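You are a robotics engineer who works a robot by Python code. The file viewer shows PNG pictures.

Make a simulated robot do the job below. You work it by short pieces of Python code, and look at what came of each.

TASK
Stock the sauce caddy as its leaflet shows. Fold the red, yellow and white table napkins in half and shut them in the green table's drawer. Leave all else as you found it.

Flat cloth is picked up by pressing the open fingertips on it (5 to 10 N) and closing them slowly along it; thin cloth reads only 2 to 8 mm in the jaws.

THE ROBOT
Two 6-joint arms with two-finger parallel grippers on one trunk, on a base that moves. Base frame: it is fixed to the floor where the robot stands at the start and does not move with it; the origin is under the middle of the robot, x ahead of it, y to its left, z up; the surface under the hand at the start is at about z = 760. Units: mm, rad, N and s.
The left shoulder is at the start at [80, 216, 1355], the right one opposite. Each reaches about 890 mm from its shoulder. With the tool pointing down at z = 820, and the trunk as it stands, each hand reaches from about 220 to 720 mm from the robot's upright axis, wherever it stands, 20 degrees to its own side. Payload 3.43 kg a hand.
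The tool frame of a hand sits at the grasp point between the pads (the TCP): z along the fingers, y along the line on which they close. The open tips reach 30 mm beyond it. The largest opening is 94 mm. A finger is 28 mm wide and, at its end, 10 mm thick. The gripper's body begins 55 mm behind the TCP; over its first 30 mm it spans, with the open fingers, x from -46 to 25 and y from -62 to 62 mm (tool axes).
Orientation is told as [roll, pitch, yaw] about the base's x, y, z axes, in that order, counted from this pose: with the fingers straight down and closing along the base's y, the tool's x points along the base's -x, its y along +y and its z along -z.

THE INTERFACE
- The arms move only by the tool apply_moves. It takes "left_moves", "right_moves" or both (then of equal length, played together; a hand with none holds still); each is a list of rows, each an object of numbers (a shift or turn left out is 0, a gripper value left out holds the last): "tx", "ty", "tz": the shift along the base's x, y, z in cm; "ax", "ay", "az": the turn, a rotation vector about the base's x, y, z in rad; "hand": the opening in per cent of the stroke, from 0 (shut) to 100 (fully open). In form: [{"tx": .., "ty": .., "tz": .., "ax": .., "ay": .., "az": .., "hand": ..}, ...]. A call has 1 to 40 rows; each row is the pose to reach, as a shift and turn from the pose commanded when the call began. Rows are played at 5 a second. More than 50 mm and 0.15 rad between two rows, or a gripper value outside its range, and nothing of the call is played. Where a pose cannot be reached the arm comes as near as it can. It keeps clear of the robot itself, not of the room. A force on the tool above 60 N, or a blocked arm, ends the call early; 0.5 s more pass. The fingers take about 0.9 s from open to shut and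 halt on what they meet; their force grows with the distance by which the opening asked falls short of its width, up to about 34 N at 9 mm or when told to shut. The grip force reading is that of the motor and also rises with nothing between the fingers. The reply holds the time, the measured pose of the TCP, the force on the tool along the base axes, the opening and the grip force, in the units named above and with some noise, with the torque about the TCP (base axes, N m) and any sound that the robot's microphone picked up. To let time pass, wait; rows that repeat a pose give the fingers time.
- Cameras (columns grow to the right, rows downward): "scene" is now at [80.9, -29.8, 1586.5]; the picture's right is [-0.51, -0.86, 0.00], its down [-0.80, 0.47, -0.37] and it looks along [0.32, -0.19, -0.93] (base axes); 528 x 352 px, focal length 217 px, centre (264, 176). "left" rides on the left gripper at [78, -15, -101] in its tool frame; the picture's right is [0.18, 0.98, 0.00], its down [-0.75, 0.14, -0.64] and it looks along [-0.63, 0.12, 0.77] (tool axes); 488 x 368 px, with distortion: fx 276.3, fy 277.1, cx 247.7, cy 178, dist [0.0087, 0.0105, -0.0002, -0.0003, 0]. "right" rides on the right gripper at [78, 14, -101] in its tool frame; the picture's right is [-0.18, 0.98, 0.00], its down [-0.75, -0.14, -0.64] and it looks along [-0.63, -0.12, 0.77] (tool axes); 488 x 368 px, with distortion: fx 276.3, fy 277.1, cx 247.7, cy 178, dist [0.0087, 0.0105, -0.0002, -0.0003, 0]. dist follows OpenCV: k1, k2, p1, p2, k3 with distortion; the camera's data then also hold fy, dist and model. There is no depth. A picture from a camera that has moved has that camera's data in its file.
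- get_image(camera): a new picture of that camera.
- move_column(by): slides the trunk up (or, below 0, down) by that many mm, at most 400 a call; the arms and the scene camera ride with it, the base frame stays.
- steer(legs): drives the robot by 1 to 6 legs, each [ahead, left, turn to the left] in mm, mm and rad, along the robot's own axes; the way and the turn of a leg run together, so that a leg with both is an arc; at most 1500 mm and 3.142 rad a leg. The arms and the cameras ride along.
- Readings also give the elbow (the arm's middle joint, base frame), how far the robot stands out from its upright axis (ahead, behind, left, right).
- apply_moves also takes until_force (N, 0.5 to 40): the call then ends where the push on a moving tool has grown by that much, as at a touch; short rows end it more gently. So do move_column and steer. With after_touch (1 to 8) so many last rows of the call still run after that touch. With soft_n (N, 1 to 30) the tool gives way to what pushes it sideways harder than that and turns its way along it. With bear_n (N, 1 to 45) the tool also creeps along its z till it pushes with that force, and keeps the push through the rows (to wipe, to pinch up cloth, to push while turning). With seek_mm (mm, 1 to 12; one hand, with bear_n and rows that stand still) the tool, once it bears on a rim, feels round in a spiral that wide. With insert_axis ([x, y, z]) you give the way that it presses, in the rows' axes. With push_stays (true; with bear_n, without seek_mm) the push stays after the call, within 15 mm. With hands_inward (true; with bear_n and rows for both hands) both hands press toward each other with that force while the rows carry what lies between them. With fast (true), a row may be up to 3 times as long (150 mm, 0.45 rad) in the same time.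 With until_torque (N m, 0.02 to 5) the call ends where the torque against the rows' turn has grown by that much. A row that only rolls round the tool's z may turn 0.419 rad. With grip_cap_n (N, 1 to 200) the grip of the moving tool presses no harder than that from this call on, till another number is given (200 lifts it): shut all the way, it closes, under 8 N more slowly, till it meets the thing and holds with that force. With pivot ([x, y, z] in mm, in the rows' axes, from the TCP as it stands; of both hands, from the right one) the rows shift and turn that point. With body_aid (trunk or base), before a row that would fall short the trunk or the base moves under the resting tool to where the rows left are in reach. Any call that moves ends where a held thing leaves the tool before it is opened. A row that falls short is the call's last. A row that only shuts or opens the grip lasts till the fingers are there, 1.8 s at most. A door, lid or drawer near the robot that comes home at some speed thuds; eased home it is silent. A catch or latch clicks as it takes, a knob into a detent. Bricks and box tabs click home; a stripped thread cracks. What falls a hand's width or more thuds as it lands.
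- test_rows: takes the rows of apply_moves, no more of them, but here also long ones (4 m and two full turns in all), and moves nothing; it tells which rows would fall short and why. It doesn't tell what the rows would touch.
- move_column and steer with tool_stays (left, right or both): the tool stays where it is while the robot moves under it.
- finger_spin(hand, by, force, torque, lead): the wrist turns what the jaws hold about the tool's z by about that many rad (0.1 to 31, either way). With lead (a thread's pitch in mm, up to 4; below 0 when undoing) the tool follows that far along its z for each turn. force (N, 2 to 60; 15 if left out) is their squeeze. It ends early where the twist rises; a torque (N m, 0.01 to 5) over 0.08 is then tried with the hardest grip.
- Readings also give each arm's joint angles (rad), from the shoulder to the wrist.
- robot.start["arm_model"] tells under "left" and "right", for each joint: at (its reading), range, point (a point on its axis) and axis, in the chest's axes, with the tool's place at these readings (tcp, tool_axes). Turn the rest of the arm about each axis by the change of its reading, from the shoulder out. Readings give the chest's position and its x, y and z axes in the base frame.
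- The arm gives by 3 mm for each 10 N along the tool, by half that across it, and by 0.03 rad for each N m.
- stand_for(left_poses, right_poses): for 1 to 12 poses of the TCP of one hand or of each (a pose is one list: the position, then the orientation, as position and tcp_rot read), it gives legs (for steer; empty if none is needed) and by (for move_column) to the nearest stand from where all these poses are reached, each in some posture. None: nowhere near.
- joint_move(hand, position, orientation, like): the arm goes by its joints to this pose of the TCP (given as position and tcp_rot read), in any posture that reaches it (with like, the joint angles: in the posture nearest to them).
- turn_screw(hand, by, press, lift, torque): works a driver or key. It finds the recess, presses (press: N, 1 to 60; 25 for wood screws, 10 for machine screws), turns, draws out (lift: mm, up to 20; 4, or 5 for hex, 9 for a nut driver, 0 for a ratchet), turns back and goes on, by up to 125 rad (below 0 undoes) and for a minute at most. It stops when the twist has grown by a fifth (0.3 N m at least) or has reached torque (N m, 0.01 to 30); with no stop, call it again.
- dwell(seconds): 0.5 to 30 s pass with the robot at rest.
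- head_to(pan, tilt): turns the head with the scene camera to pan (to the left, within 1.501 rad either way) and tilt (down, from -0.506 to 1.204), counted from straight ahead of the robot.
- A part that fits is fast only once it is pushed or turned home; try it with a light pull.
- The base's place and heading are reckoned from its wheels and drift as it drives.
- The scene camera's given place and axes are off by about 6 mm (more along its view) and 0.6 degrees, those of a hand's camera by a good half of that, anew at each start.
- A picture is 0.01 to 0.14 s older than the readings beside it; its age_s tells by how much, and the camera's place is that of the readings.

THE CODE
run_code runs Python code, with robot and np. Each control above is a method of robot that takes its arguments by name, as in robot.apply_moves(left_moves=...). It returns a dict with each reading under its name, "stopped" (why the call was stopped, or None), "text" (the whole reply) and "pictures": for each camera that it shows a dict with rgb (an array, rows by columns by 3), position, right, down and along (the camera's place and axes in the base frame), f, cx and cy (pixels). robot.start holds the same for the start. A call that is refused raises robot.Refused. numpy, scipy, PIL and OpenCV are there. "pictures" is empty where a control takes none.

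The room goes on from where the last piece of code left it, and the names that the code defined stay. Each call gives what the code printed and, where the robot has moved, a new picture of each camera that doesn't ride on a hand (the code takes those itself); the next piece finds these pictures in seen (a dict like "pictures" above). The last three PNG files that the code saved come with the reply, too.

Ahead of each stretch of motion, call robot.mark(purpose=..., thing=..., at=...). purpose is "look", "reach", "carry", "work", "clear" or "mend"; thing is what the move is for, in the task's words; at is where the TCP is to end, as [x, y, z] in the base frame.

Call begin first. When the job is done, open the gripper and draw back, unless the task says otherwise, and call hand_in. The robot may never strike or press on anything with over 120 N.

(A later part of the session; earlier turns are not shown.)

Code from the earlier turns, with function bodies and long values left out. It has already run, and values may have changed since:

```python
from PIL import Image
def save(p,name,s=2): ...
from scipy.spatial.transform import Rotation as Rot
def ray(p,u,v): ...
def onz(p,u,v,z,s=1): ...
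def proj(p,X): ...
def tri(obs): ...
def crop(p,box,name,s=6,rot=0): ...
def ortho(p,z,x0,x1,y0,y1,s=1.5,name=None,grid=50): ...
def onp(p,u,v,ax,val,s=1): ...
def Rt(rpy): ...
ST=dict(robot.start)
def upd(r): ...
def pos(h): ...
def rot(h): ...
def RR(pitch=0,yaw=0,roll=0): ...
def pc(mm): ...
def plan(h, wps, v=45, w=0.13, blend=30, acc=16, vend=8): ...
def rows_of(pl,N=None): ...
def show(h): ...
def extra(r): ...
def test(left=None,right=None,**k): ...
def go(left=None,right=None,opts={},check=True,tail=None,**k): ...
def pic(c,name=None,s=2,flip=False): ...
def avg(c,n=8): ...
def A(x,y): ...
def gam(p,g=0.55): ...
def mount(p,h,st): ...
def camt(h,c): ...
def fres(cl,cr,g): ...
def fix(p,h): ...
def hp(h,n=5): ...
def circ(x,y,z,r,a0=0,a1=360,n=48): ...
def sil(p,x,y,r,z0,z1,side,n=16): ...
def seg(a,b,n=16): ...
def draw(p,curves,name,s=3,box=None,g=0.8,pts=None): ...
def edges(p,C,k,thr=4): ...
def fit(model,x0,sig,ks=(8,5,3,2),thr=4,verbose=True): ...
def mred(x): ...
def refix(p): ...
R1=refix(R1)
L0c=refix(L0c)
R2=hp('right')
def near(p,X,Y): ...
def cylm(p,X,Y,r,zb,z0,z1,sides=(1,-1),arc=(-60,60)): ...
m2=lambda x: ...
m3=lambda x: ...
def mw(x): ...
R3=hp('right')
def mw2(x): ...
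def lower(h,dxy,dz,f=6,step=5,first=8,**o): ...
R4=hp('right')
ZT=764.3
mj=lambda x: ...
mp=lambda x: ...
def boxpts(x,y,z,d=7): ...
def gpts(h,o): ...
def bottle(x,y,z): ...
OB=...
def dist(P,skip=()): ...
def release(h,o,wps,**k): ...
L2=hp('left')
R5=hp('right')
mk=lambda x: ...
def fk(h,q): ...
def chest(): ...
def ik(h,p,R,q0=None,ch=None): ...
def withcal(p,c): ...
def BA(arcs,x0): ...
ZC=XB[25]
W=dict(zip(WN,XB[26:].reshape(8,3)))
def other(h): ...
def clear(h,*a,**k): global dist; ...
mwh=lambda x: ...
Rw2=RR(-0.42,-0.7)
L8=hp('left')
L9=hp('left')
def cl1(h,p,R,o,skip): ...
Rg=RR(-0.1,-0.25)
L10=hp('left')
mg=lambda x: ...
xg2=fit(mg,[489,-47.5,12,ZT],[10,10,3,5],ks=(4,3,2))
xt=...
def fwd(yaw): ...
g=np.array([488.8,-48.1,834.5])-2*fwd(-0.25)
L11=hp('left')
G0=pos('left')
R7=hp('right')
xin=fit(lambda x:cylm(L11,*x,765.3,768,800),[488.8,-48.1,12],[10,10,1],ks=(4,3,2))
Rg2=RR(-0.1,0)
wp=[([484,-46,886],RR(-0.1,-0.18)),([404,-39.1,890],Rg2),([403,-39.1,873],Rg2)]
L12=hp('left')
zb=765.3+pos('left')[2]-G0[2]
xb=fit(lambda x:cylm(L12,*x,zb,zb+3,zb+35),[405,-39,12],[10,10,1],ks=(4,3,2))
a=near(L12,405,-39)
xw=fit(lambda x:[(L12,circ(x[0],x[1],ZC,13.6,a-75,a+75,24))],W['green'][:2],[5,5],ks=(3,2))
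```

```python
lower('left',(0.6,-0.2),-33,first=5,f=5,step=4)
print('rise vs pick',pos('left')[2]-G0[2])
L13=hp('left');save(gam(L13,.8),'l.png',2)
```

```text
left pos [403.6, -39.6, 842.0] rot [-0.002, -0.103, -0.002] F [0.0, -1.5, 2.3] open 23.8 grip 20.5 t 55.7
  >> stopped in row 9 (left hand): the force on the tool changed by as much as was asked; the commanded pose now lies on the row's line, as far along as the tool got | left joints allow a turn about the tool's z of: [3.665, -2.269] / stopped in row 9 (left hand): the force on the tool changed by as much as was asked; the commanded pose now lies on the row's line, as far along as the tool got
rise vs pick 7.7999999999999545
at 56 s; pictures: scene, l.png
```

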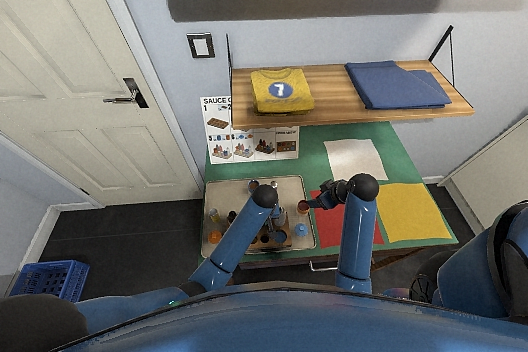

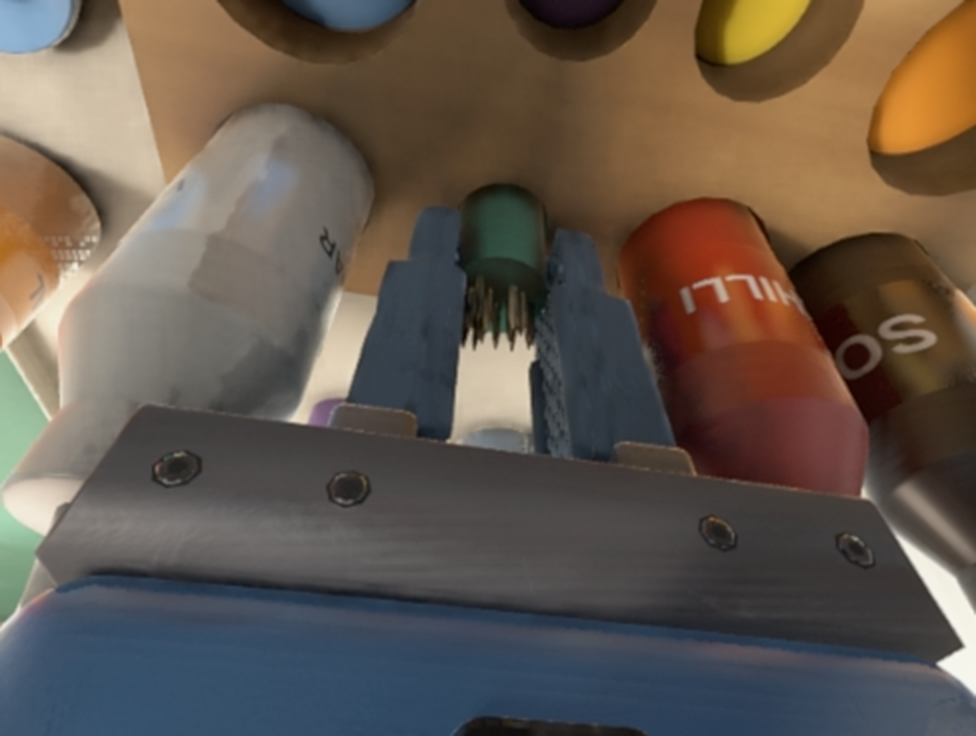

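```python
ZT=765.;ZF=772.8
def bottle(x,y,z): return [(x,y,21.2,z,z+96),(x,y,17,z+96,z+104),(x,y,12.7,z+104,z+121),(x,y,5,z+121,z+132),(x,y,3.5,z+132,z+143)]
OB.update(red=bottle(406,20.2,ZF),black=bottle(406.6,71.7,ZF),white=bottle(403.8,-98.5,ZF),green=[(405,-39.2,12,ZF,825),(405,-39.2,10,825,843)])
def gpts(h,o):
    o/=2;P={}
    P['finger']=np.vstack([boxpts(x,(s*y[0],s*y[1]),z,4.5) for s in(1,-1) for x,y,z in(((-13.5,13.5),(o,o+9.5),(0,30)),((-15,15),(o,o+14),(-42,0)),((-17,17),(o,o+15),(-55,-42)))])
    w=max(48,o+15);P['body']=np.vstack([boxpts((-46,25),(-w,w),(-85,-54.5)),boxpts((-46,32),(-52,52),(-135,-85))])
    c=-15 if h=='left' else 15;P['cam']=boxpts((35,102),(c-24,c+24),(-128,-84))
    a=np.linspace(0,6.283,16,endpoint=False);P['wrist']=np.vstack([np.c_[r*np.cos(a),r*np.sin(a),np.full(16,z)] for z,r in((-145,40),(-165,40),(-185,43),(-205,46),(-225,41),(-240,30),(-250,8))])
    return P
def search(h,xy,top,o,skip,ov=16,pitches=(0.1,0.3,0.5),yaws=(-1.57,-1.2,-.9,-.6,-.3,0,.3,.6,.9,1.2,1.57)):
    for p in pitches:
        out=[]
        for y in yaws:
            zt=30-ov/2;t=np.array([xy[0],xy[1],top-ov/2])-zt*np.sin(p)*fwd(y)+[0,0,zt*np.cos(p)]
            c=cl1(h,t,RR(-p,y),o,skip);out.append(f'{y}:{c[0]}({c[1]})')
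        print(' ',p,' '.join(out))
bak=dict(OB)
print('purple first');search('right',W['purple'],843,39,('purple',))
OB['purple']=[(*W['purple'][:2],15.5,ZF,843)]
print('yellow second');search('left',W['yellow'],843,37,('yellow',))
OB['yellow']=[(*W['yellow'][:2],15.5,ZF,843)]
print('blue jar');search('right',W['blue'],830,56,('bjar',))
print('orange jar');search('left',W['orange'],830,56,('ojar',))
OB.clear();OB.update(bak)
```

```text
purple first
  0.1 -1.57:22(body-red) -1.2:21(finger-green) -0.9:23(finger-green) -0.6:29(finger-red) -0.3:22(body-red) 0:25(body-red) 0.3:28(body-white) 0.6:26(finger-green) 0.9:21(finger-green) 1.2:21(finger-green) 1.57:21(body-red)
  0.3 -1.57:10(body-red) -1.2:21(finger-green) -0.9:23(finger-green) -0.6:29(finger-green) -0.3:29(finger-caddy) 0:29(finger-caddy) 0.3:29(finger-caddy) 0.6:26(finger-green) 0.9:21(finger-green) 1.2:22(finger-green) 1.57:13(body-white)
  0.5 -1.57:5(body-red) -1.2:22(finger-green) -0.9:24(finger-green) -0.6:28(finger-caddy) -0.3:28(finger-caddy) 0:28(finger-caddy) 0.3:28(finger-caddy) 0.6:26(finger-green) 0.9:22(finger-green) 1.2:23(body-white) 1.57:3(body-white)
yellow second
  0.1 -1.57:11(finger-red) -1.2:11(finger-purple) -0.9:4(finger-purple) -0.6:-2(finger-purple) -0.3:-1(finger-purple) 0:0(finger-purple) 0.3:-2(finger-purple) 0.6:-2(finger-purple) 0.9:5(finger-purple) 1.2:5(body-red) 1.57:11(finger-red)
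  0.3 -1.57:11(finger-red) -1.2:10(finger-purple) -0.9:3(finger-purple) -0.6:-3(finger-purple) -0.3:-1(finger-purple) 0:0(finger-purple) 0.3:-2(finger-purple) 0.6:-3(finger-purple) 0.9:3(finger-purple) 1.2:9(finger-purple) 1.57:11(finger-red)
  0.5 -1.57:5(body-black) -1.2:9(finger-purple) -0.9:3(finger-purple) -0.6:-3(finger-purple) -0.3:-1(finger-purple) 0:0(finger-purple) 0.3:-2(finger-purple) 0.6:-4(finger-purple) 0.9:1(finger-purple) 1.2:5(finger-purple) 1.57:11(cam-white)
blue jar
  0.1 -1.57:-3(finger-white) -1.2:-3(finger-white) -0.9:-1(body-white) -0.6:3(finger-purple) -0.3:-1(finger-purple) 0:1(finger-purple) 0.3:2(finger-purple) 0.6:3(body-white) 0.9:-2(body-white) 1.2:-5(finger-white) 1.57:-3(finger-white)
  0.3 -1.57:-3(finger-white) -1.2:-1(finger-white) -0.9:6(finger-white) -0.6:0(finger-purple) -0.3:-3(finger-purple) 0:1(finger-purple) 0.3:3(finger-purple) 0.6:3(finger-purple) 0.9:0(finger-white) 1.2:-3(finger-white) 1.57:-3(finger-white)
  0.5 -1.57:-3(finger-white) -1.2:-1(finger-white) -0.9:3(finger-purple) -0.6:-5(finger-purple) -0.3:-3(finger-purple) 0:1(finger-purple) 0.3:3(finger-purple) 0.6:3(finger-purple) 0.9:0(finger-white) 1.2:-1(finger-white) 1.57:-3(finger-white)
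orange jar
  0.1 -1.57:-3(finger-black) -1.2:-4(finger-black) -0.9:-2(body-black) -0.6:4(finger-yellow) -0.3:2(finger-yellow) 0:1(finger-yellow) 0.3:-1(finger-yellow) 0.6:4(finger-yellow) 0.9:0(body-black) 1.2:-3(finger-black) 1.57:-3(finger-black)
  0.3 -1.57:-3(finger-black) -1.2:-2(finger-black) -0.9:1(finger-black) -0.6:3(finger-yellow) -0.3:4(finger-yellow) 0:1(finger-yellow) 0.3:-3(finger-yellow) 0.6:0(finger-yellow) 0.9:6(finger-black) 1.2:-1(finger-black) 1.57:-3(finger-black)
  0.5 -1.57:-3(finger-black) -1.2:-1(finger-black) -0.9:1(finger-black) -0.6:3(finger-yellow) -0.3:4(finger-yellow) 0:1(finger-yellow) 0.3:-3(finger-yellow) 0.6:-4(finger-yellow) 0.9:4(finger-yellow) 1.2:-1(finger-black) 1.57:-3(finger-black)
at 56 s; pictures: none, as the robot has not moved
```

```python
def safe(h,wps,minc=3,**k):
    import io,contextlib,re
    f=io.StringIO()
    with contextlib.redirect_stdout(f): clear(h,wps,**k)
    t=f.getvalue();print(t.strip())
    v=[int(x) for x in re.findall(r' (-?\d+) at',t)]
    if v and min(v)<minc: raise RuntimeError('too close')
Rp=RR(-0.3,-0.3)
wp=[([404,-39.6,885],Rg2,pc(34)),([480,-55,915],RR(-0.2,-0.15),pc(46)),([532,-86,892],Rp,pc(54))]
safe('left',wp+[([542,-89,849],Rp,pc(48))],start=(pos('left'),Rg2,pc(33)),blend=25,minc=2)
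print([ik('left',[x,-38,938],Rp)[0][5].round(2) for x in (420,380,340)])
robot.mark(purpose='reach',thing='purple pepper shaker',at=[542,-89,849])
release('left',33,wp,blend=25,v=35)
L14=hp('left')
mp=lambda x:sum([cylm(p,*x,770,815) for p in (L14,L8,R2)],[])
xp=fit(mp,[548,-91,15.5,765],[10,10,2,4],ks=(5,3,2))
xp1=fit(lambda x:cylm(L14,*x,765.3,770,815),xp[:3],[10,10,2],ks=(4,3,2))
draw(L14,[C for p,C in cylm(L14,*xp,770,815)]+[circ(xp[0],xp[1],836,xp[2]),circ(xp[0],xp[1],824,xp[2])],'l.png',3)
```

```text
body-white 3 at [404. -40. 842.]; body-red 3 at [404. -40. 842.]; finger-green 4 at [404. -40. 842.]; cam-white 5 at [542. -89. 849.]; finger-white 7 at [404. -40. 868.]; finger-red 8 at [404. -40. 868.]; finger-purple 8 at [542. -89. 849.]; finger-caddy 17 at [404. -40. 842.]; finger-bjar 23 at [541. -89. 854.]
[np.float64(-1.84), np.float64(-1.87), np.float64(-1.89)]
left pos [532.3, -85.0, 892.3] rot [0.004, -0.297, -0.302] F [-1.1, 0.3, 0.7] open 52.6 grip 0.1 t 58.0
  >> None | left joints allow a turn about the tool's z of: [3.316, -2.618]
fit [547.18 -92.04  15.32 765.52] n 141 med res 0.26
fit [547.72 -92.09  15.51] n 49 med res 0.2
at 58 s; pictures: scene, l.png
```

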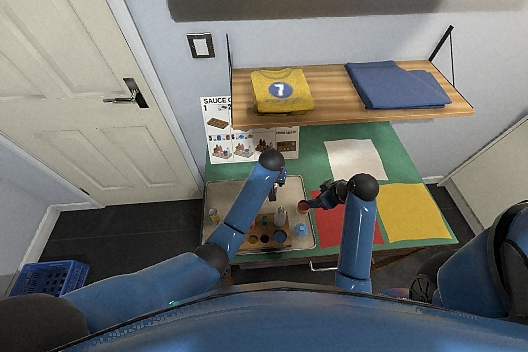

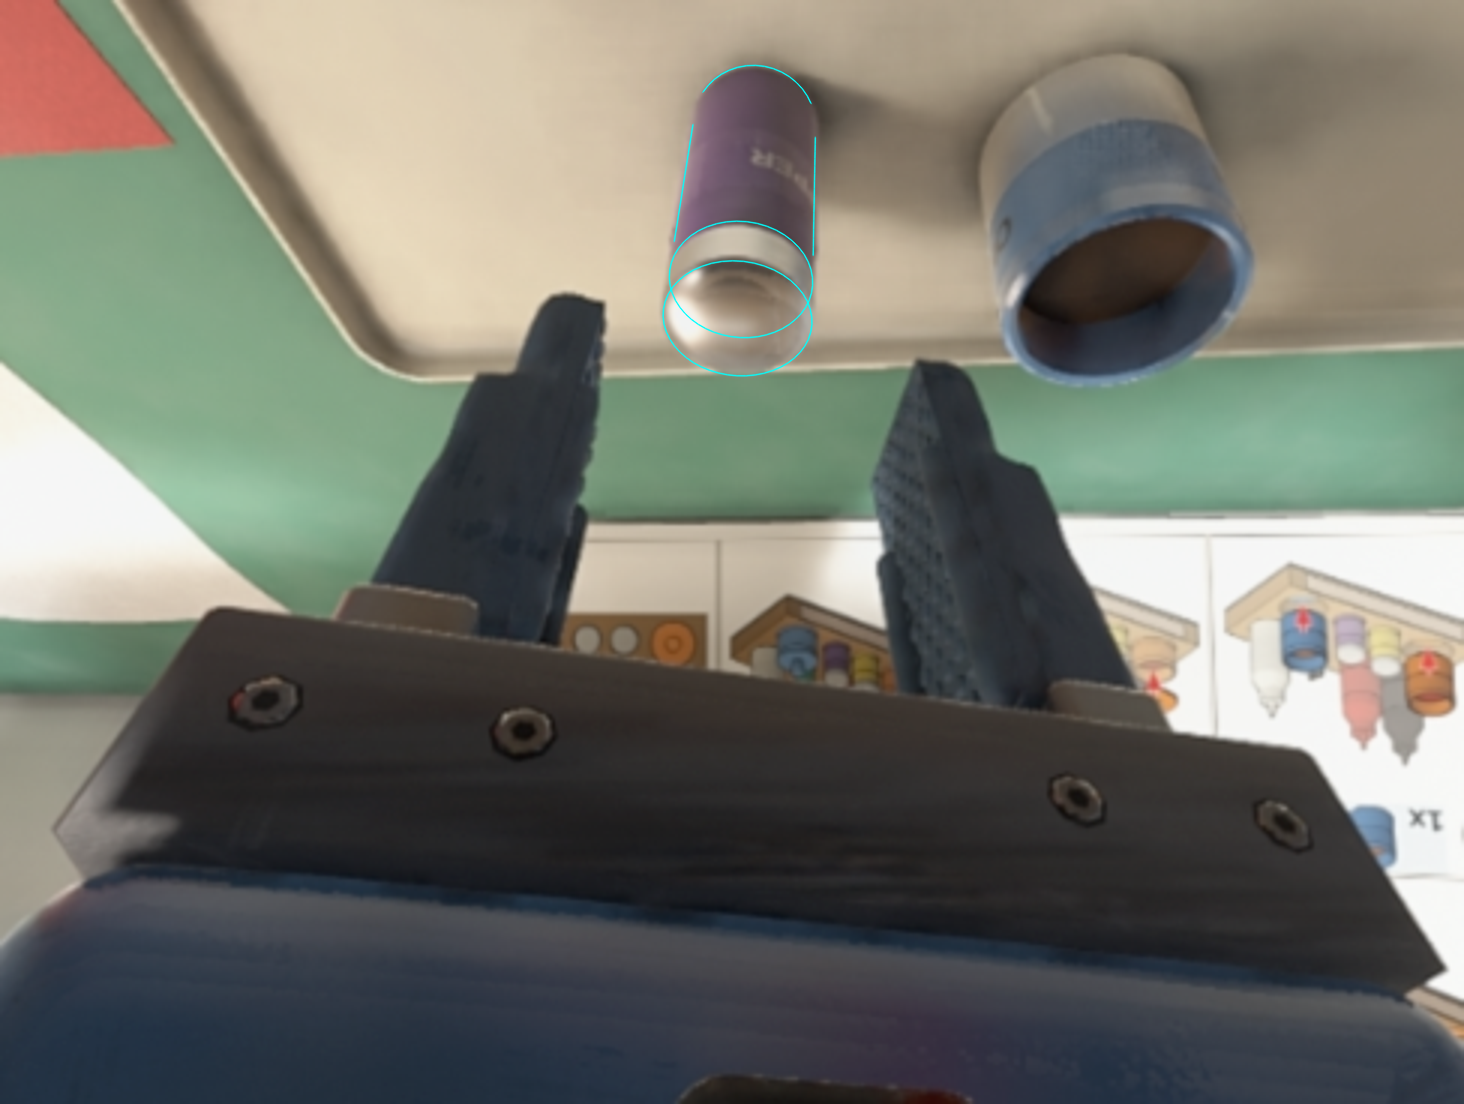

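```python
def grasp_pt(xy,top,ov,p,y):
    zt=30-ov/2;return np.array([xy[0],xy[1],top-ov/2])-zt*np.sin(p)*fwd(y)+[0,0,zt*np.cos(p)]
Rp=RR(-0.3,-0.5)
g=grasp_pt((547.5,-92.1),836,24,.3,-.5);print(g)
wp=[(g+[-1,1,22],Rp,pc(50)),(g,Rp,pc(45))]
safe('left',wp)
go(left=wp,v=25,tail=0,opts=dict(grip_cap_n=28))
L15=hp('left');G0=pos('left')
xin=fit(lambda x:cylm(L15,*x,765.3,768,808),[547.5,-92.1,15.5],[10,10,1],ks=(4,3,2))
draw(L15,[C for p,C in cylm(L15,*xin,765.3,768,808)],'l.png',2)
off=np.r_[xin[:2]-G0[:2],0];print(off)
Rp2=RR(-0.3,-0.1);offp=Rot.from_euler('z',0.4).apply(off)
t=np.r_[W['purple'][:2],0]-offp;hz=G0[2]-765.3
wp=[([535,-85,905],Rp),([465,-42,hz+862],RR(-0.3,-0.2)),([345,-36,hz+862],Rp2),(t+[0,0,hz+ZC+12],Rp2)]
clear('left',wp,skip=('purple','table'),held=(15.5,hz),blend=30)
```

```text
[542.83 -89.55 841.2 ]
finger-purple 6 at [543. -90. 841.]; cam-white 23 at [543. -90. 841.]; finger-bjar 23 at [543. -90. 841.]
left pos [542.8, -90.4, 841.0] rot [-0.002, -0.298, -0.497] F [-0.5, 2.2, 1.9] open 30.7 grip 26.9 t 60.2
  >> None | left joints allow a turn about the tool's z of: [2.967, -2.793]
fit [547.85 -92.81  15.62] n 46 med res 0.2
[ 5.05 -2.41  0.  ]
held-caddy 13 at [335. -34. 883.]; held-green 19 at [430. -40. 938.]; cam-white 22 at [543. -90. 841.]; held-red 23 at [407. -39. 938.]; held-white 23 at [407. -39. 938.]; finger-red 24 at [407. -39. 938.]
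at 60 s; pictures: scene, l.png
```

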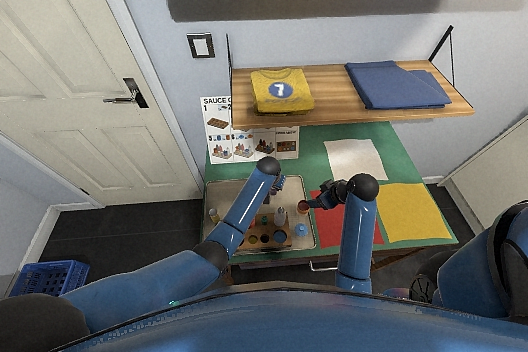

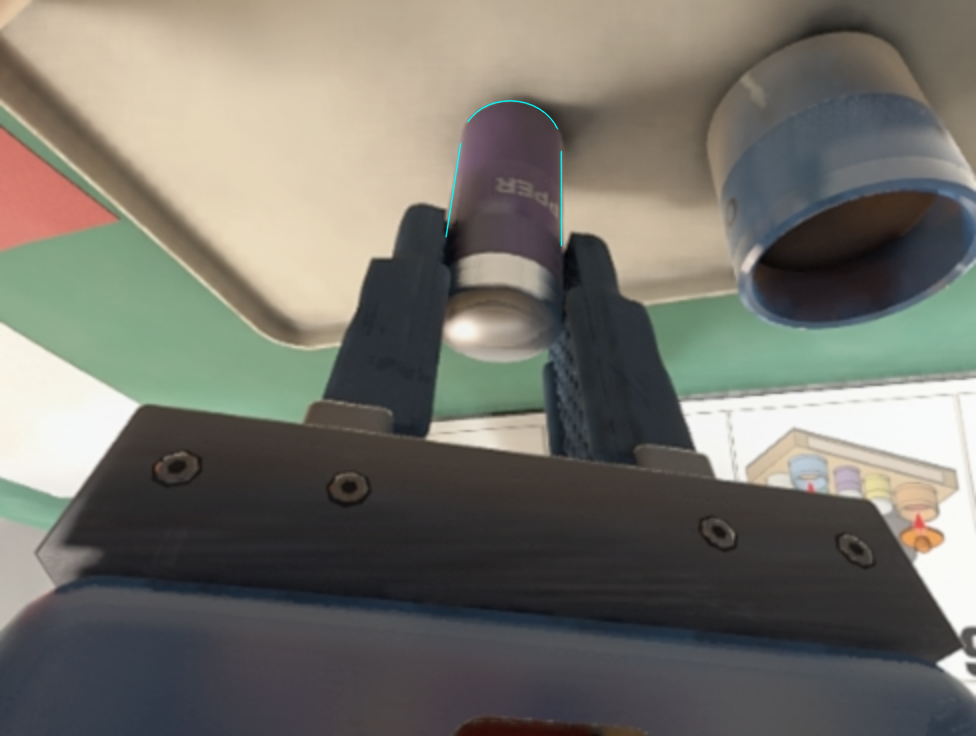

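```python
robot.mark(purpose='carry',thing='purple pepper shaker',at=list(map(float,t+[0,0,hz+ZF])))
go(left=wp,blend=30,v=34,acc=10)
def hover(h,name,hz,r,top=40,arc=75,img='l.png'):
    p=hp(h);zb=pos(h)[2]-hz;w=W[name]
    xb=fit(lambda x:cylm(p,*x,zb,zb+3,zb+top),[w[0],w[1],r],[10,10,.5],ks=(4,3,2))
    a=near(p,w[0],w[1])
    xw=fit(lambda x:[(p,circ(x[0],x[1],ZC,w[2],a-arc,a+arc,24))],w[:2],[5,5],ks=(3,2))
    draw(p,[circ(xw[0],xw[1],ZC,w[2])]+[C for q,C in cylm(p,*xb,zb,zb+3,zb+top)],img,3)
    print('well known',w,'offset to go',xw-xb[:2]);return p,xw-xb[:2]
L16,d=hover('left','purple',hz,15.5)
```

```text
left pos [334.4, -33.9, 882.3] rot [-0.002, -0.304, -0.105] F [0.4, 0.2, 0.7] open 30.7 grip 26.8 t 63.0
  >> None | left joints allow a turn about the tool's z of: [3.665, -2.269]
fit [341.25 -34.27  16.27] n 50 med res 0.24
fit [341.2 -34.6] n 26 med res 0.1
well known [340.45 -34.56  16.89] offset to go [-0.05 -0.33]
at 63 s; pictures: scene, l.png
```

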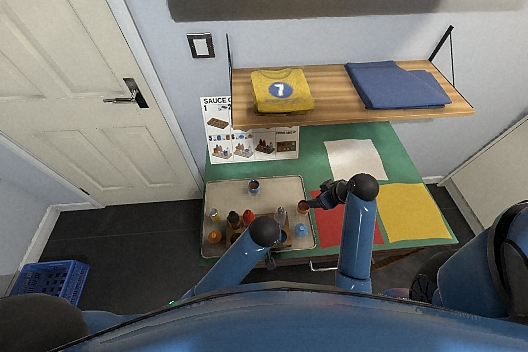

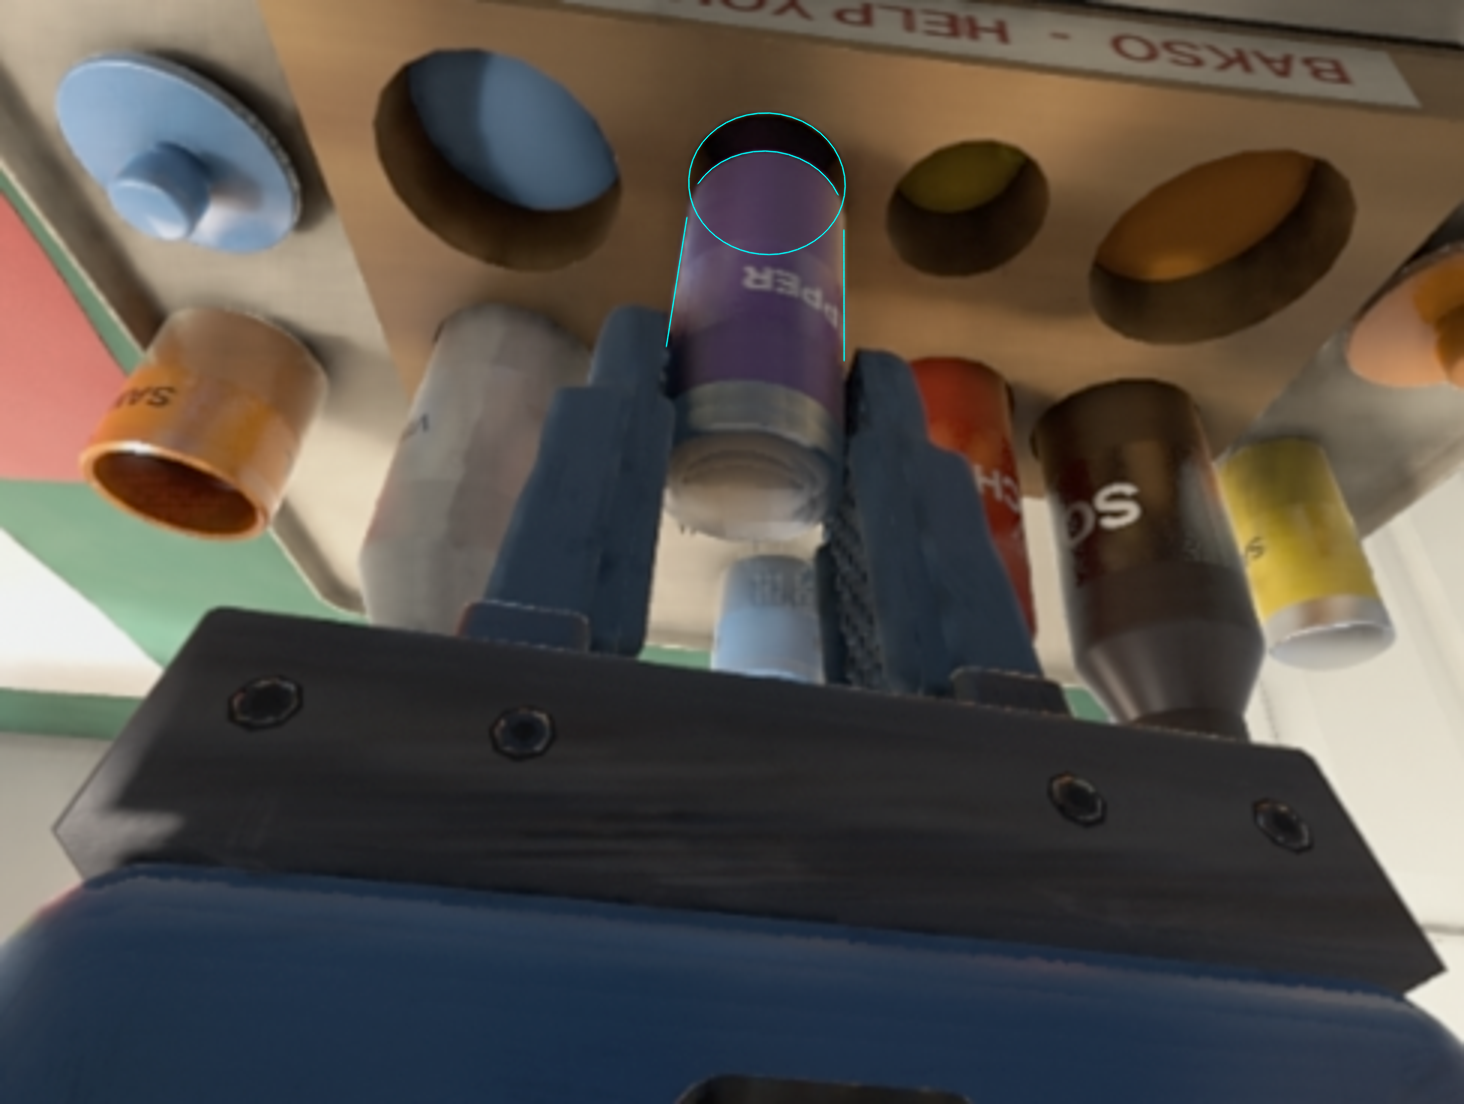

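```python
lower('left',(0.3,-0.3),-37,first=5,f=5,step=4)
print('rise vs pick',pos('left')[2]-G0[2])
for n in('blue','yellow','orange'):
    print(n,W[n]);W[n]=fit(lambda x:[(L16,circ(x[0],x[1],ZC,x[2]))],W[n],[5,5,1],ks=(4,3,2))
xs=fit(lambda x:cylm(L0c,*x,765.3,770,820)+cylm(L16,*x,765.3,775,820,sides=(-1,),arc=(-50,10)),[448,152,15.5],[10,10,.5],ks=(8,5,3,2))
L17=hp('left');draw(L17,[circ(xs[0],xs[1],836,15.5)],'l.png',2)
```

```text
left pos [335.1, -34.2, 848.8] rot [-0.002, -0.302, -0.096] F [-0.8, -0.3, 3.0] open 30.7 grip 27.0 t 65.7
  >> stopped in row 10 (left hand): the force on the tool changed by as much as was asked; the commanded pose now lies on the row's line, as far along as the tool got | left joints allow a turn about the tool's z of: [3.665, -2.094] / stopped in row 10 (left hand): the force on the tool changed by as much as was asked; the commanded pose now lies on the row's line, as far along as the tool got
rise vs pick 7.7999999999999545
blue [344.03 -92.21  25.91]
fit [344.45 -92.35  25.89] n 51 med res 0.04
yellow [341.19   9.22  17.  ]
fit [342.     9.25  17.07] n 51 med res 0.04
orange [346.13  67.23  26.11]
fit [346.68  67.13  26.  ] n 51 med res 0.02
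fit [447.66 151.62  15.77] n 79 med res 0.54
at 66 s; pictures: scene, l.png
```

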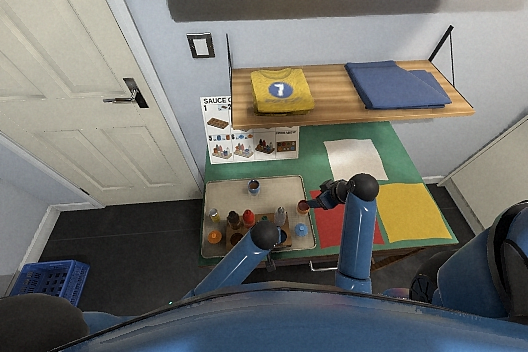

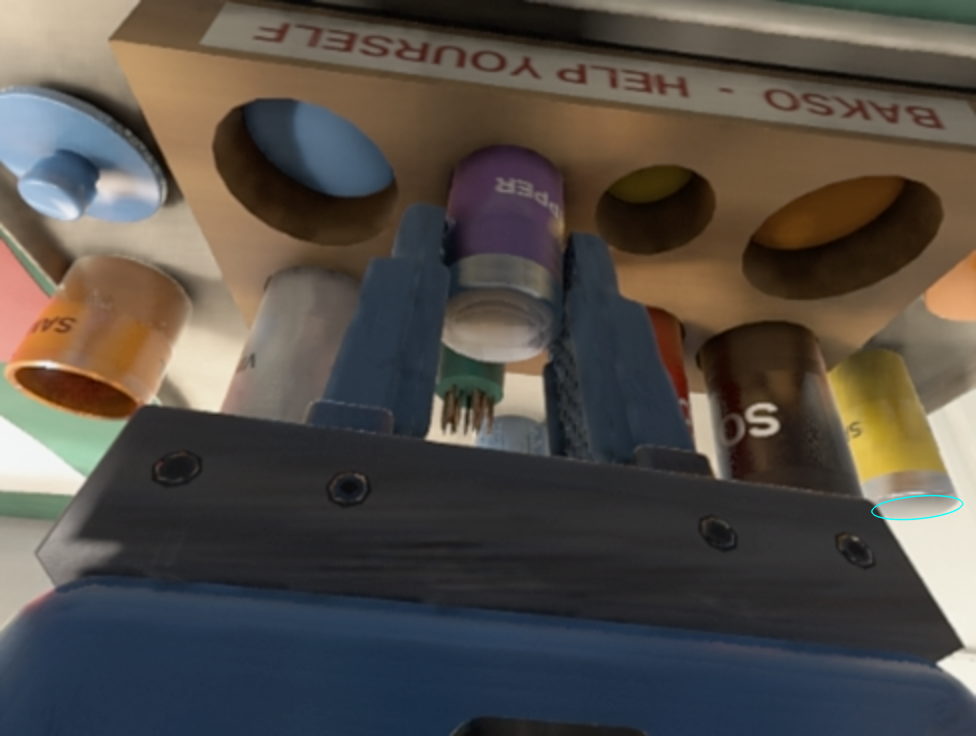

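```python
OB['purple']=[(340.9,-34.6,15.6,ZF,844)];OB['yellow']=[(447.7,151.6,15.6,ZT,836)]
Ry=RR(-0.22,-0.4);g=grasp_pt((447.7,151.6),836,18,.22,-.4)
wp=[([330,-33,893],Rp2,pc(46)),([335,110,905],RR(-0.27,-0.25),pc(52)),(g+[-8,4,42],Ry,pc(54))]
safe('left',wp+[(g,Ry,pc(46))],start=(pos('left'),Rp2,pc(44)),blend=[20,60,10])
Ry2=RR(-0.22,-1.35);g2=grasp_pt(W['yellow'],843.8,18,.22,-1.35)
clear('left',[(g+[-8,0,45],Ry),([345,135,895],RR(-0.22,-0.8)),(g2+[-4,30,42],RR(-0.22,-1.3)),(g2+[0,0,33],Ry2),(g2,Ry2)],start=(g,Ry,pc(31)),skip=('yellow','caddy','table'),held=(15.6,g[2]-765.3),blend=30)
print([ik('left',p,R)[0].round(2) for p,R in [([345,135,895],RR(-0.22,-0.8)),(g2+[-4,30,42],RR(-0.22,-1.3)),(g2+[0,0,33],Ry2)]])
robot.mark(purpose='reach',thing='yellow salt shaker',at=list(map(float,g)))
release('left',44,wp,blend=[20,60],v=40)
L18=hp('left')
xs=fit(lambda x:cylm(L18,*x,765.3,770,818),[447.7,151.6,15.6],[10,10,.5],ks=(5,3,2))
draw(L18,[C for p,C in cylm(L18,*xs,765.3,770,818)]+[circ(xs[0],xs[1],836,15.6)],'l.png',2)
```

```text
finger-black 4 at [390. 136. 897.]; finger-purple 6 at [335. -34. 849.]; finger-yellow 7 at [443. 153. 847.]; finger-caddy 22 at [335. -34. 849.]
finger-purple 12 at [341.  14. 865.]; body-red 13 at [341.  14. 855.]; finger-black 14 at [340.  80. 896.]; finger-red 14 at [341.  14. 855.]; held-purple 17 at [341.  14. 865.]; body-black 19 at [341.  14. 855.]; held-olid 19 at [397. 145. 894.]
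[array([-0.2 , -0.28,  0.  ,  2.28,  0.13, -1.81, -0.55]), array([-0.48, -0.17, -0.  ,  2.19,  0.17, -1.87, -0.75]), array([-0.56, -0.12, -0.  ,  2.12,  0.16, -1.84, -0.73])]
left pos [435.6, 157.7, 889.2] rot [-0.004, -0.222, -0.4] F [0.1, 0.0, 0.3] open 54.7 grip 0.1 t 68.7
  >> None | left joints allow a turn about the tool's z of: [2.618, -3.142]
fit [447.82 150.98  15.77] n 51 med res 0.04
at 69 s; pictures: scene, l.png
```

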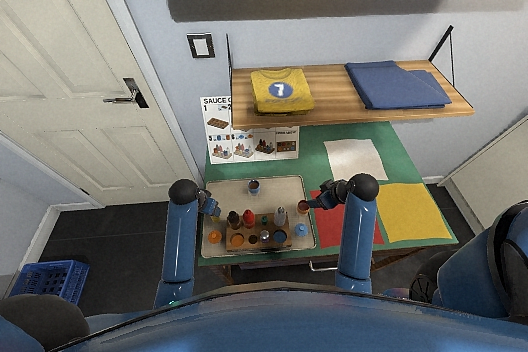

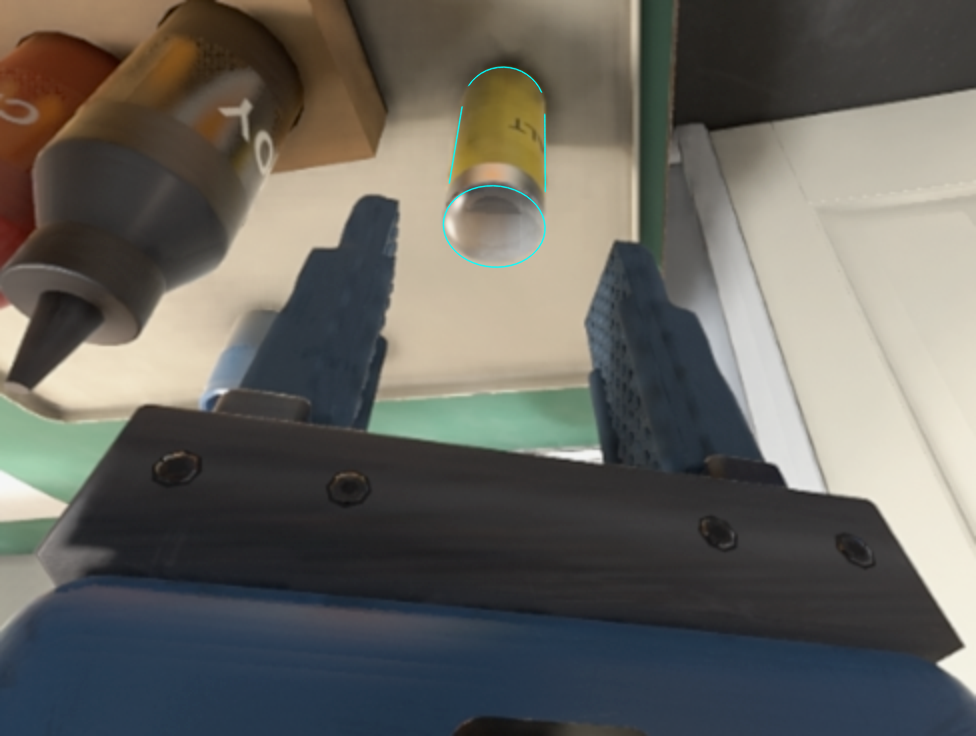

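```python
g=grasp_pt(xs,836,19,.22,-.4)
go(left=[(g+[-1,0,18],Ry,pc(50)),(g,Ry,pc(45))],v=25,tail=0,opts=dict(grip_cap_n=28))
L19=hp('left');G0=pos('left');hz=G0[2]-765.3
xin=fit(lambda x:cylm(L19,*x,765.3,768,810),xs,[10,10,1],ks=(4,3,2))
off=np.r_[xin[:2]-G0[:2],0];print(off)
t=np.r_[W['yellow'][:2],0]-Rot.from_euler('z',-0.95).apply(off)
assert 29<ST['left_opening']<33
wp=[(G0+[-8,0,47],Ry),([338,138,897],RR(-0.22,-0.8)),(t+[-4,30,896],RR(-0.22,-1.3)),(t+[0,0,hz+ZC+11],Ry2)]
safe('left',wp,skip=('yellow','table'),held=(15.6,hz),blend=30,minc=6)
robot.mark(purpose='carry',thing='yellow salt shaker',at=list(map(float,t+[0,0,hz+ZF])))
go(left=wp,blend=30,v=34,acc=10)
L20,d=hover('left','yellow',hz,15.6)
```

```text
left pos [443.7, 151.9, 847.0] rot [0.005, -0.216, -0.401] F [-0.4, -0.5, 0.6] open 30.8 grip 26.4 t 70.4
  >> None | left joints allow a turn about the tool's z of: [2.618, -3.142]
fit [448.17 150.55  15.96] n 51 med res 0.23
[ 4.47 -1.35  0.  ]
held-caddy 12 at [341.  14. 888.]; held-purple 17 at [341.  14. 888.]; finger-black 17 at [337.  80. 896.]; finger-red 17 at [338.  31. 892.]; finger-purple 21 at [341.  14. 888.]; held-olid 22 at [394. 146. 895.]
left pos [339.8, 14.1, 887.2] rot [-0.002, -0.225, -1.353] F [0.1, 0.2, 0.4] open 30.8 grip 25.7 t 73.3
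  >> None | left joints allow a turn about the tool's z of: [2.269, -3.665]
fit [339.98   9.75  16.1 ] n 51 med res 0.27
fit [341.12   9.68] n 26 med res 0.11
well known [342.     9.25  17.07] offset to go [ 1.13 -0.07]
at 73 s; pictures: scene, l.png
```

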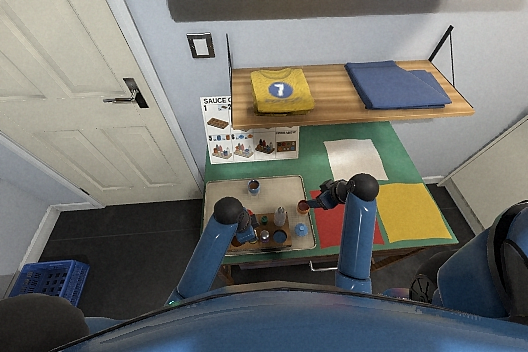

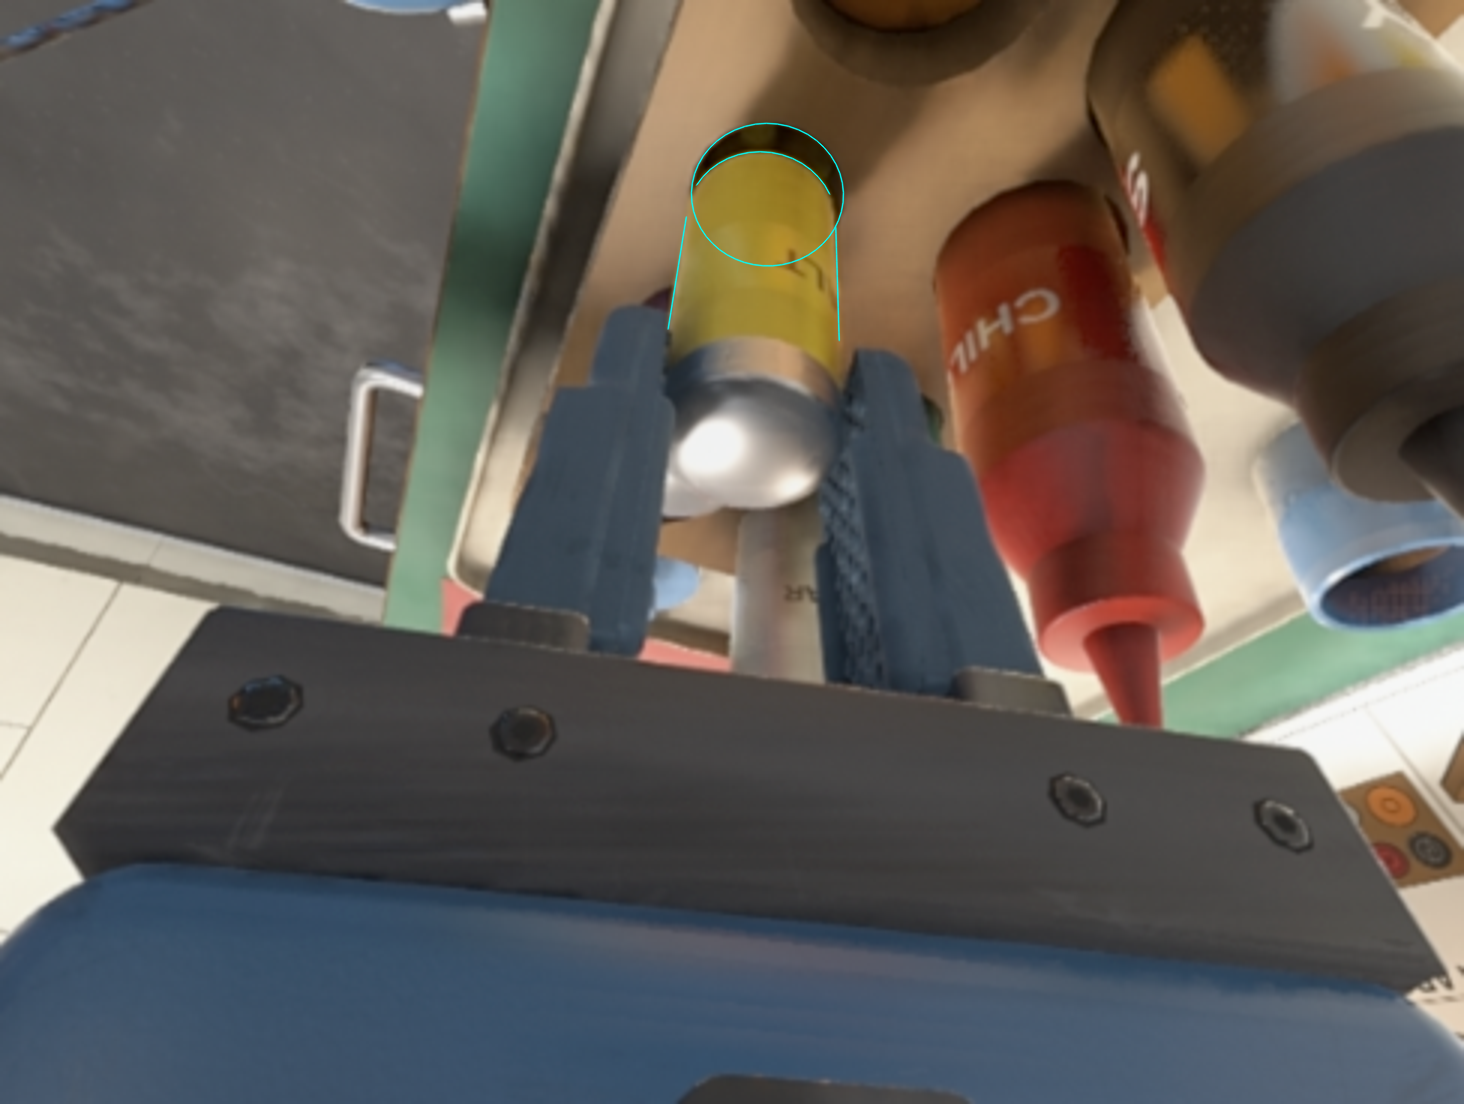

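```python
lower('left',(1.1,-0.2),-36,first=4,f=5,step=4)
print('rise vs pick',pos('left')[2]-G0[2])
L21=hp('left')
OB['yellow']=[(341.5,9.4,15.6,ZF,844)]
mj=lambda x:[(p,circ(x[0],x[1],x[2],x[3],near(p,x[0],x[1])+100,near(p,x[0],x[1])+260,24)) for p in (L0c,L2,L14,L15,R3,R4,L9)]+sum([cylm(p,x[0],x[1],x[3],ZT,795,818,arc=None) for p in (L14,L0c,R3)],[])
xj=fit(mj,[560.5,-9.3,823,24.6],[10,10,10,3],ks=(3,2,2))
mo=lambda x:[(p,circ(x[0],x[1],x[2],x[3],near(p,x[0],x[1])+100,near(p,x[0],x[1])+260,24)) for p in (R5,R1,L8a,L16,L17)]
L8a=L16
xo=fit(mo,[446,-202,823,24.6],[10,10,10,3],ks=(8,5,3,2))
draw(L14,[circ(*xj),circ(xj[0],xj[1],765.3,xj[3])],'a.png',4,(300,0,450,150))
draw(R5,[circ(*xo),circ(xo[0],xo[1],765.3,xo[3])],'b.png',4,(190,0,340,150))
print('blue');search('left',W['blue'],831,55,('bjar',),ov=18,pitches=(.15,.25,.35),yaws=(-1.0,-.9,-.8,-.7,.3,.4,.5,.6))
print('orange');search('right',W['orange'],831,55,('ojar',),ov=18,pitches=(.15,.25,.35),yaws=(-.6,-.5,-.4,-.3,.7,.8,.9,1.))
```

```text
left pos [341.6, 13.6, 858.1] rot [-0.002, -0.223, -1.351] F [-0.3, -0.1, 2.8] open 30.8 grip 26.2 t 75.6
  >> stopped in row 9 (left hand): the force on the tool changed by as much as was asked; the commanded pose now lies on the row's line, as far along as the tool got | left joints allow a turn about the tool's z of: [2.094, -3.665] / stopped in row 9 (left hand): the force on the tool changed by as much as was asked; the commanded pose now lies on the row's line, as far along as the tool got
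rise vs pick 11.100000000000023
fit [561.03 -10.47 821.43  24.27] n 229 med res 0.31
fit [ 448.08 -200.04  819.75   21.91] n 118 med res 0.26
blue
  0.15 -1.0:-1(body-white) -0.9:3(body-white) -0.8:7(body-white) -0.7:6(finger-purple) 0.3:1(finger-purple) 0.4:1(finger-purple) 0.5:2(finger-purple) 0.6:4(finger-purple)
  0.25 -1.0:3(finger-white) -0.9:6(finger-white) -0.8:7(finger-purple) -0.7:4(finger-purple) 0.3:2(finger-purple) 0.4:2(finger-purple) 0.5:2(finger-purple) 0.6:4(finger-purple)
  0.35 -1.0:2(finger-white) -0.9:5(finger-white) -0.8:4(finger-purple) -0.7:0(finger-purple) 0.3:3(finger-purple) 0.4:2(finger-purple) 0.5:2(finger-purple) 0.6:3(finger-purple)
orange
  0.15 -0.6:3(finger-yellow) -0.5:1(finger-yellow) -0.4:1(finger-yellow) -0.3:0(finger-yellow) 0.7:7(finger-yellow) 0.8:6(body-black) 0.9:2(body-black) 1.0:-1(body-black)
  0.25 -0.6:3(finger-yellow) -0.5:2(finger-yellow) -0.4:2(finger-yellow) -0.3:1(finger-yellow) 0.7:5(finger-yellow) 0.8:8(finger-yellow) 0.9:5(finger-black) 1.0:2(finger-black)
  0.35 -0.6:3(finger-yellow) -0.5:2(finger-yellow) -0.4:3(finger-yellow) -0.3:3(finger-yellow) 0.7:1(finger-yellow) 0.8:5(finger-yellow) 0.9:5(finger-black) 1.0:2(finger-black)
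at 76 s; pictures: scene, a.png, b.png
```

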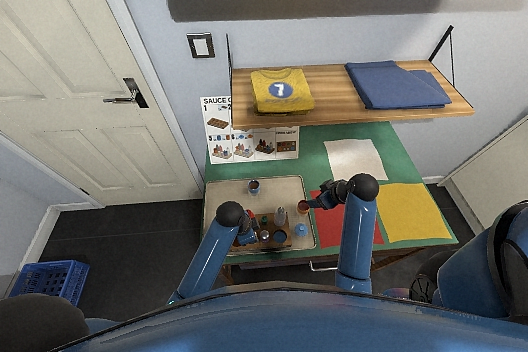

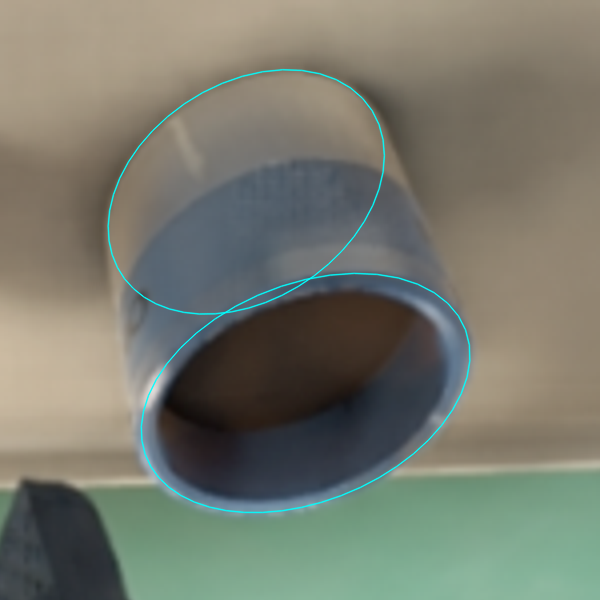

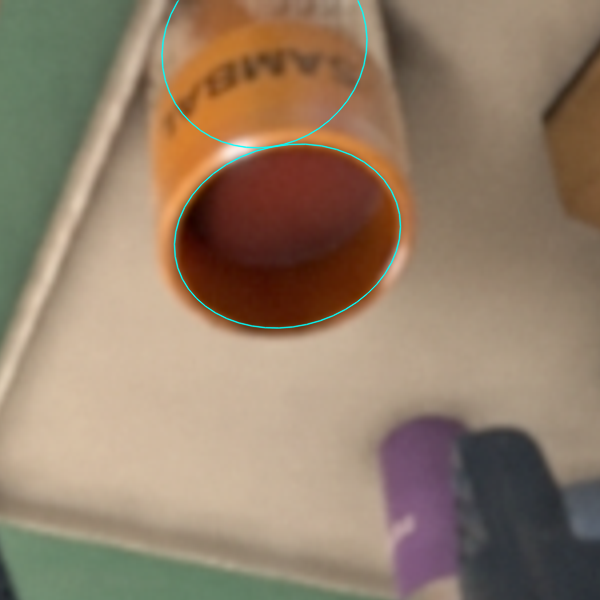

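```python
Image.fromarray(np.hstack([gam(q,.8)['rgb'][20:210,180:330] for q in (L19,L20,L21)])).resize((1800,760),Image.BICUBIC).save('l.png')
draw(L21,[circ(341.5,9.4,ZC,17),circ(340.9,-34.6,844,15.6),circ(406,20.2,894,12.7)],'a.png',3)
```

```text
at 76 s; pictures: l.png, a.png
```

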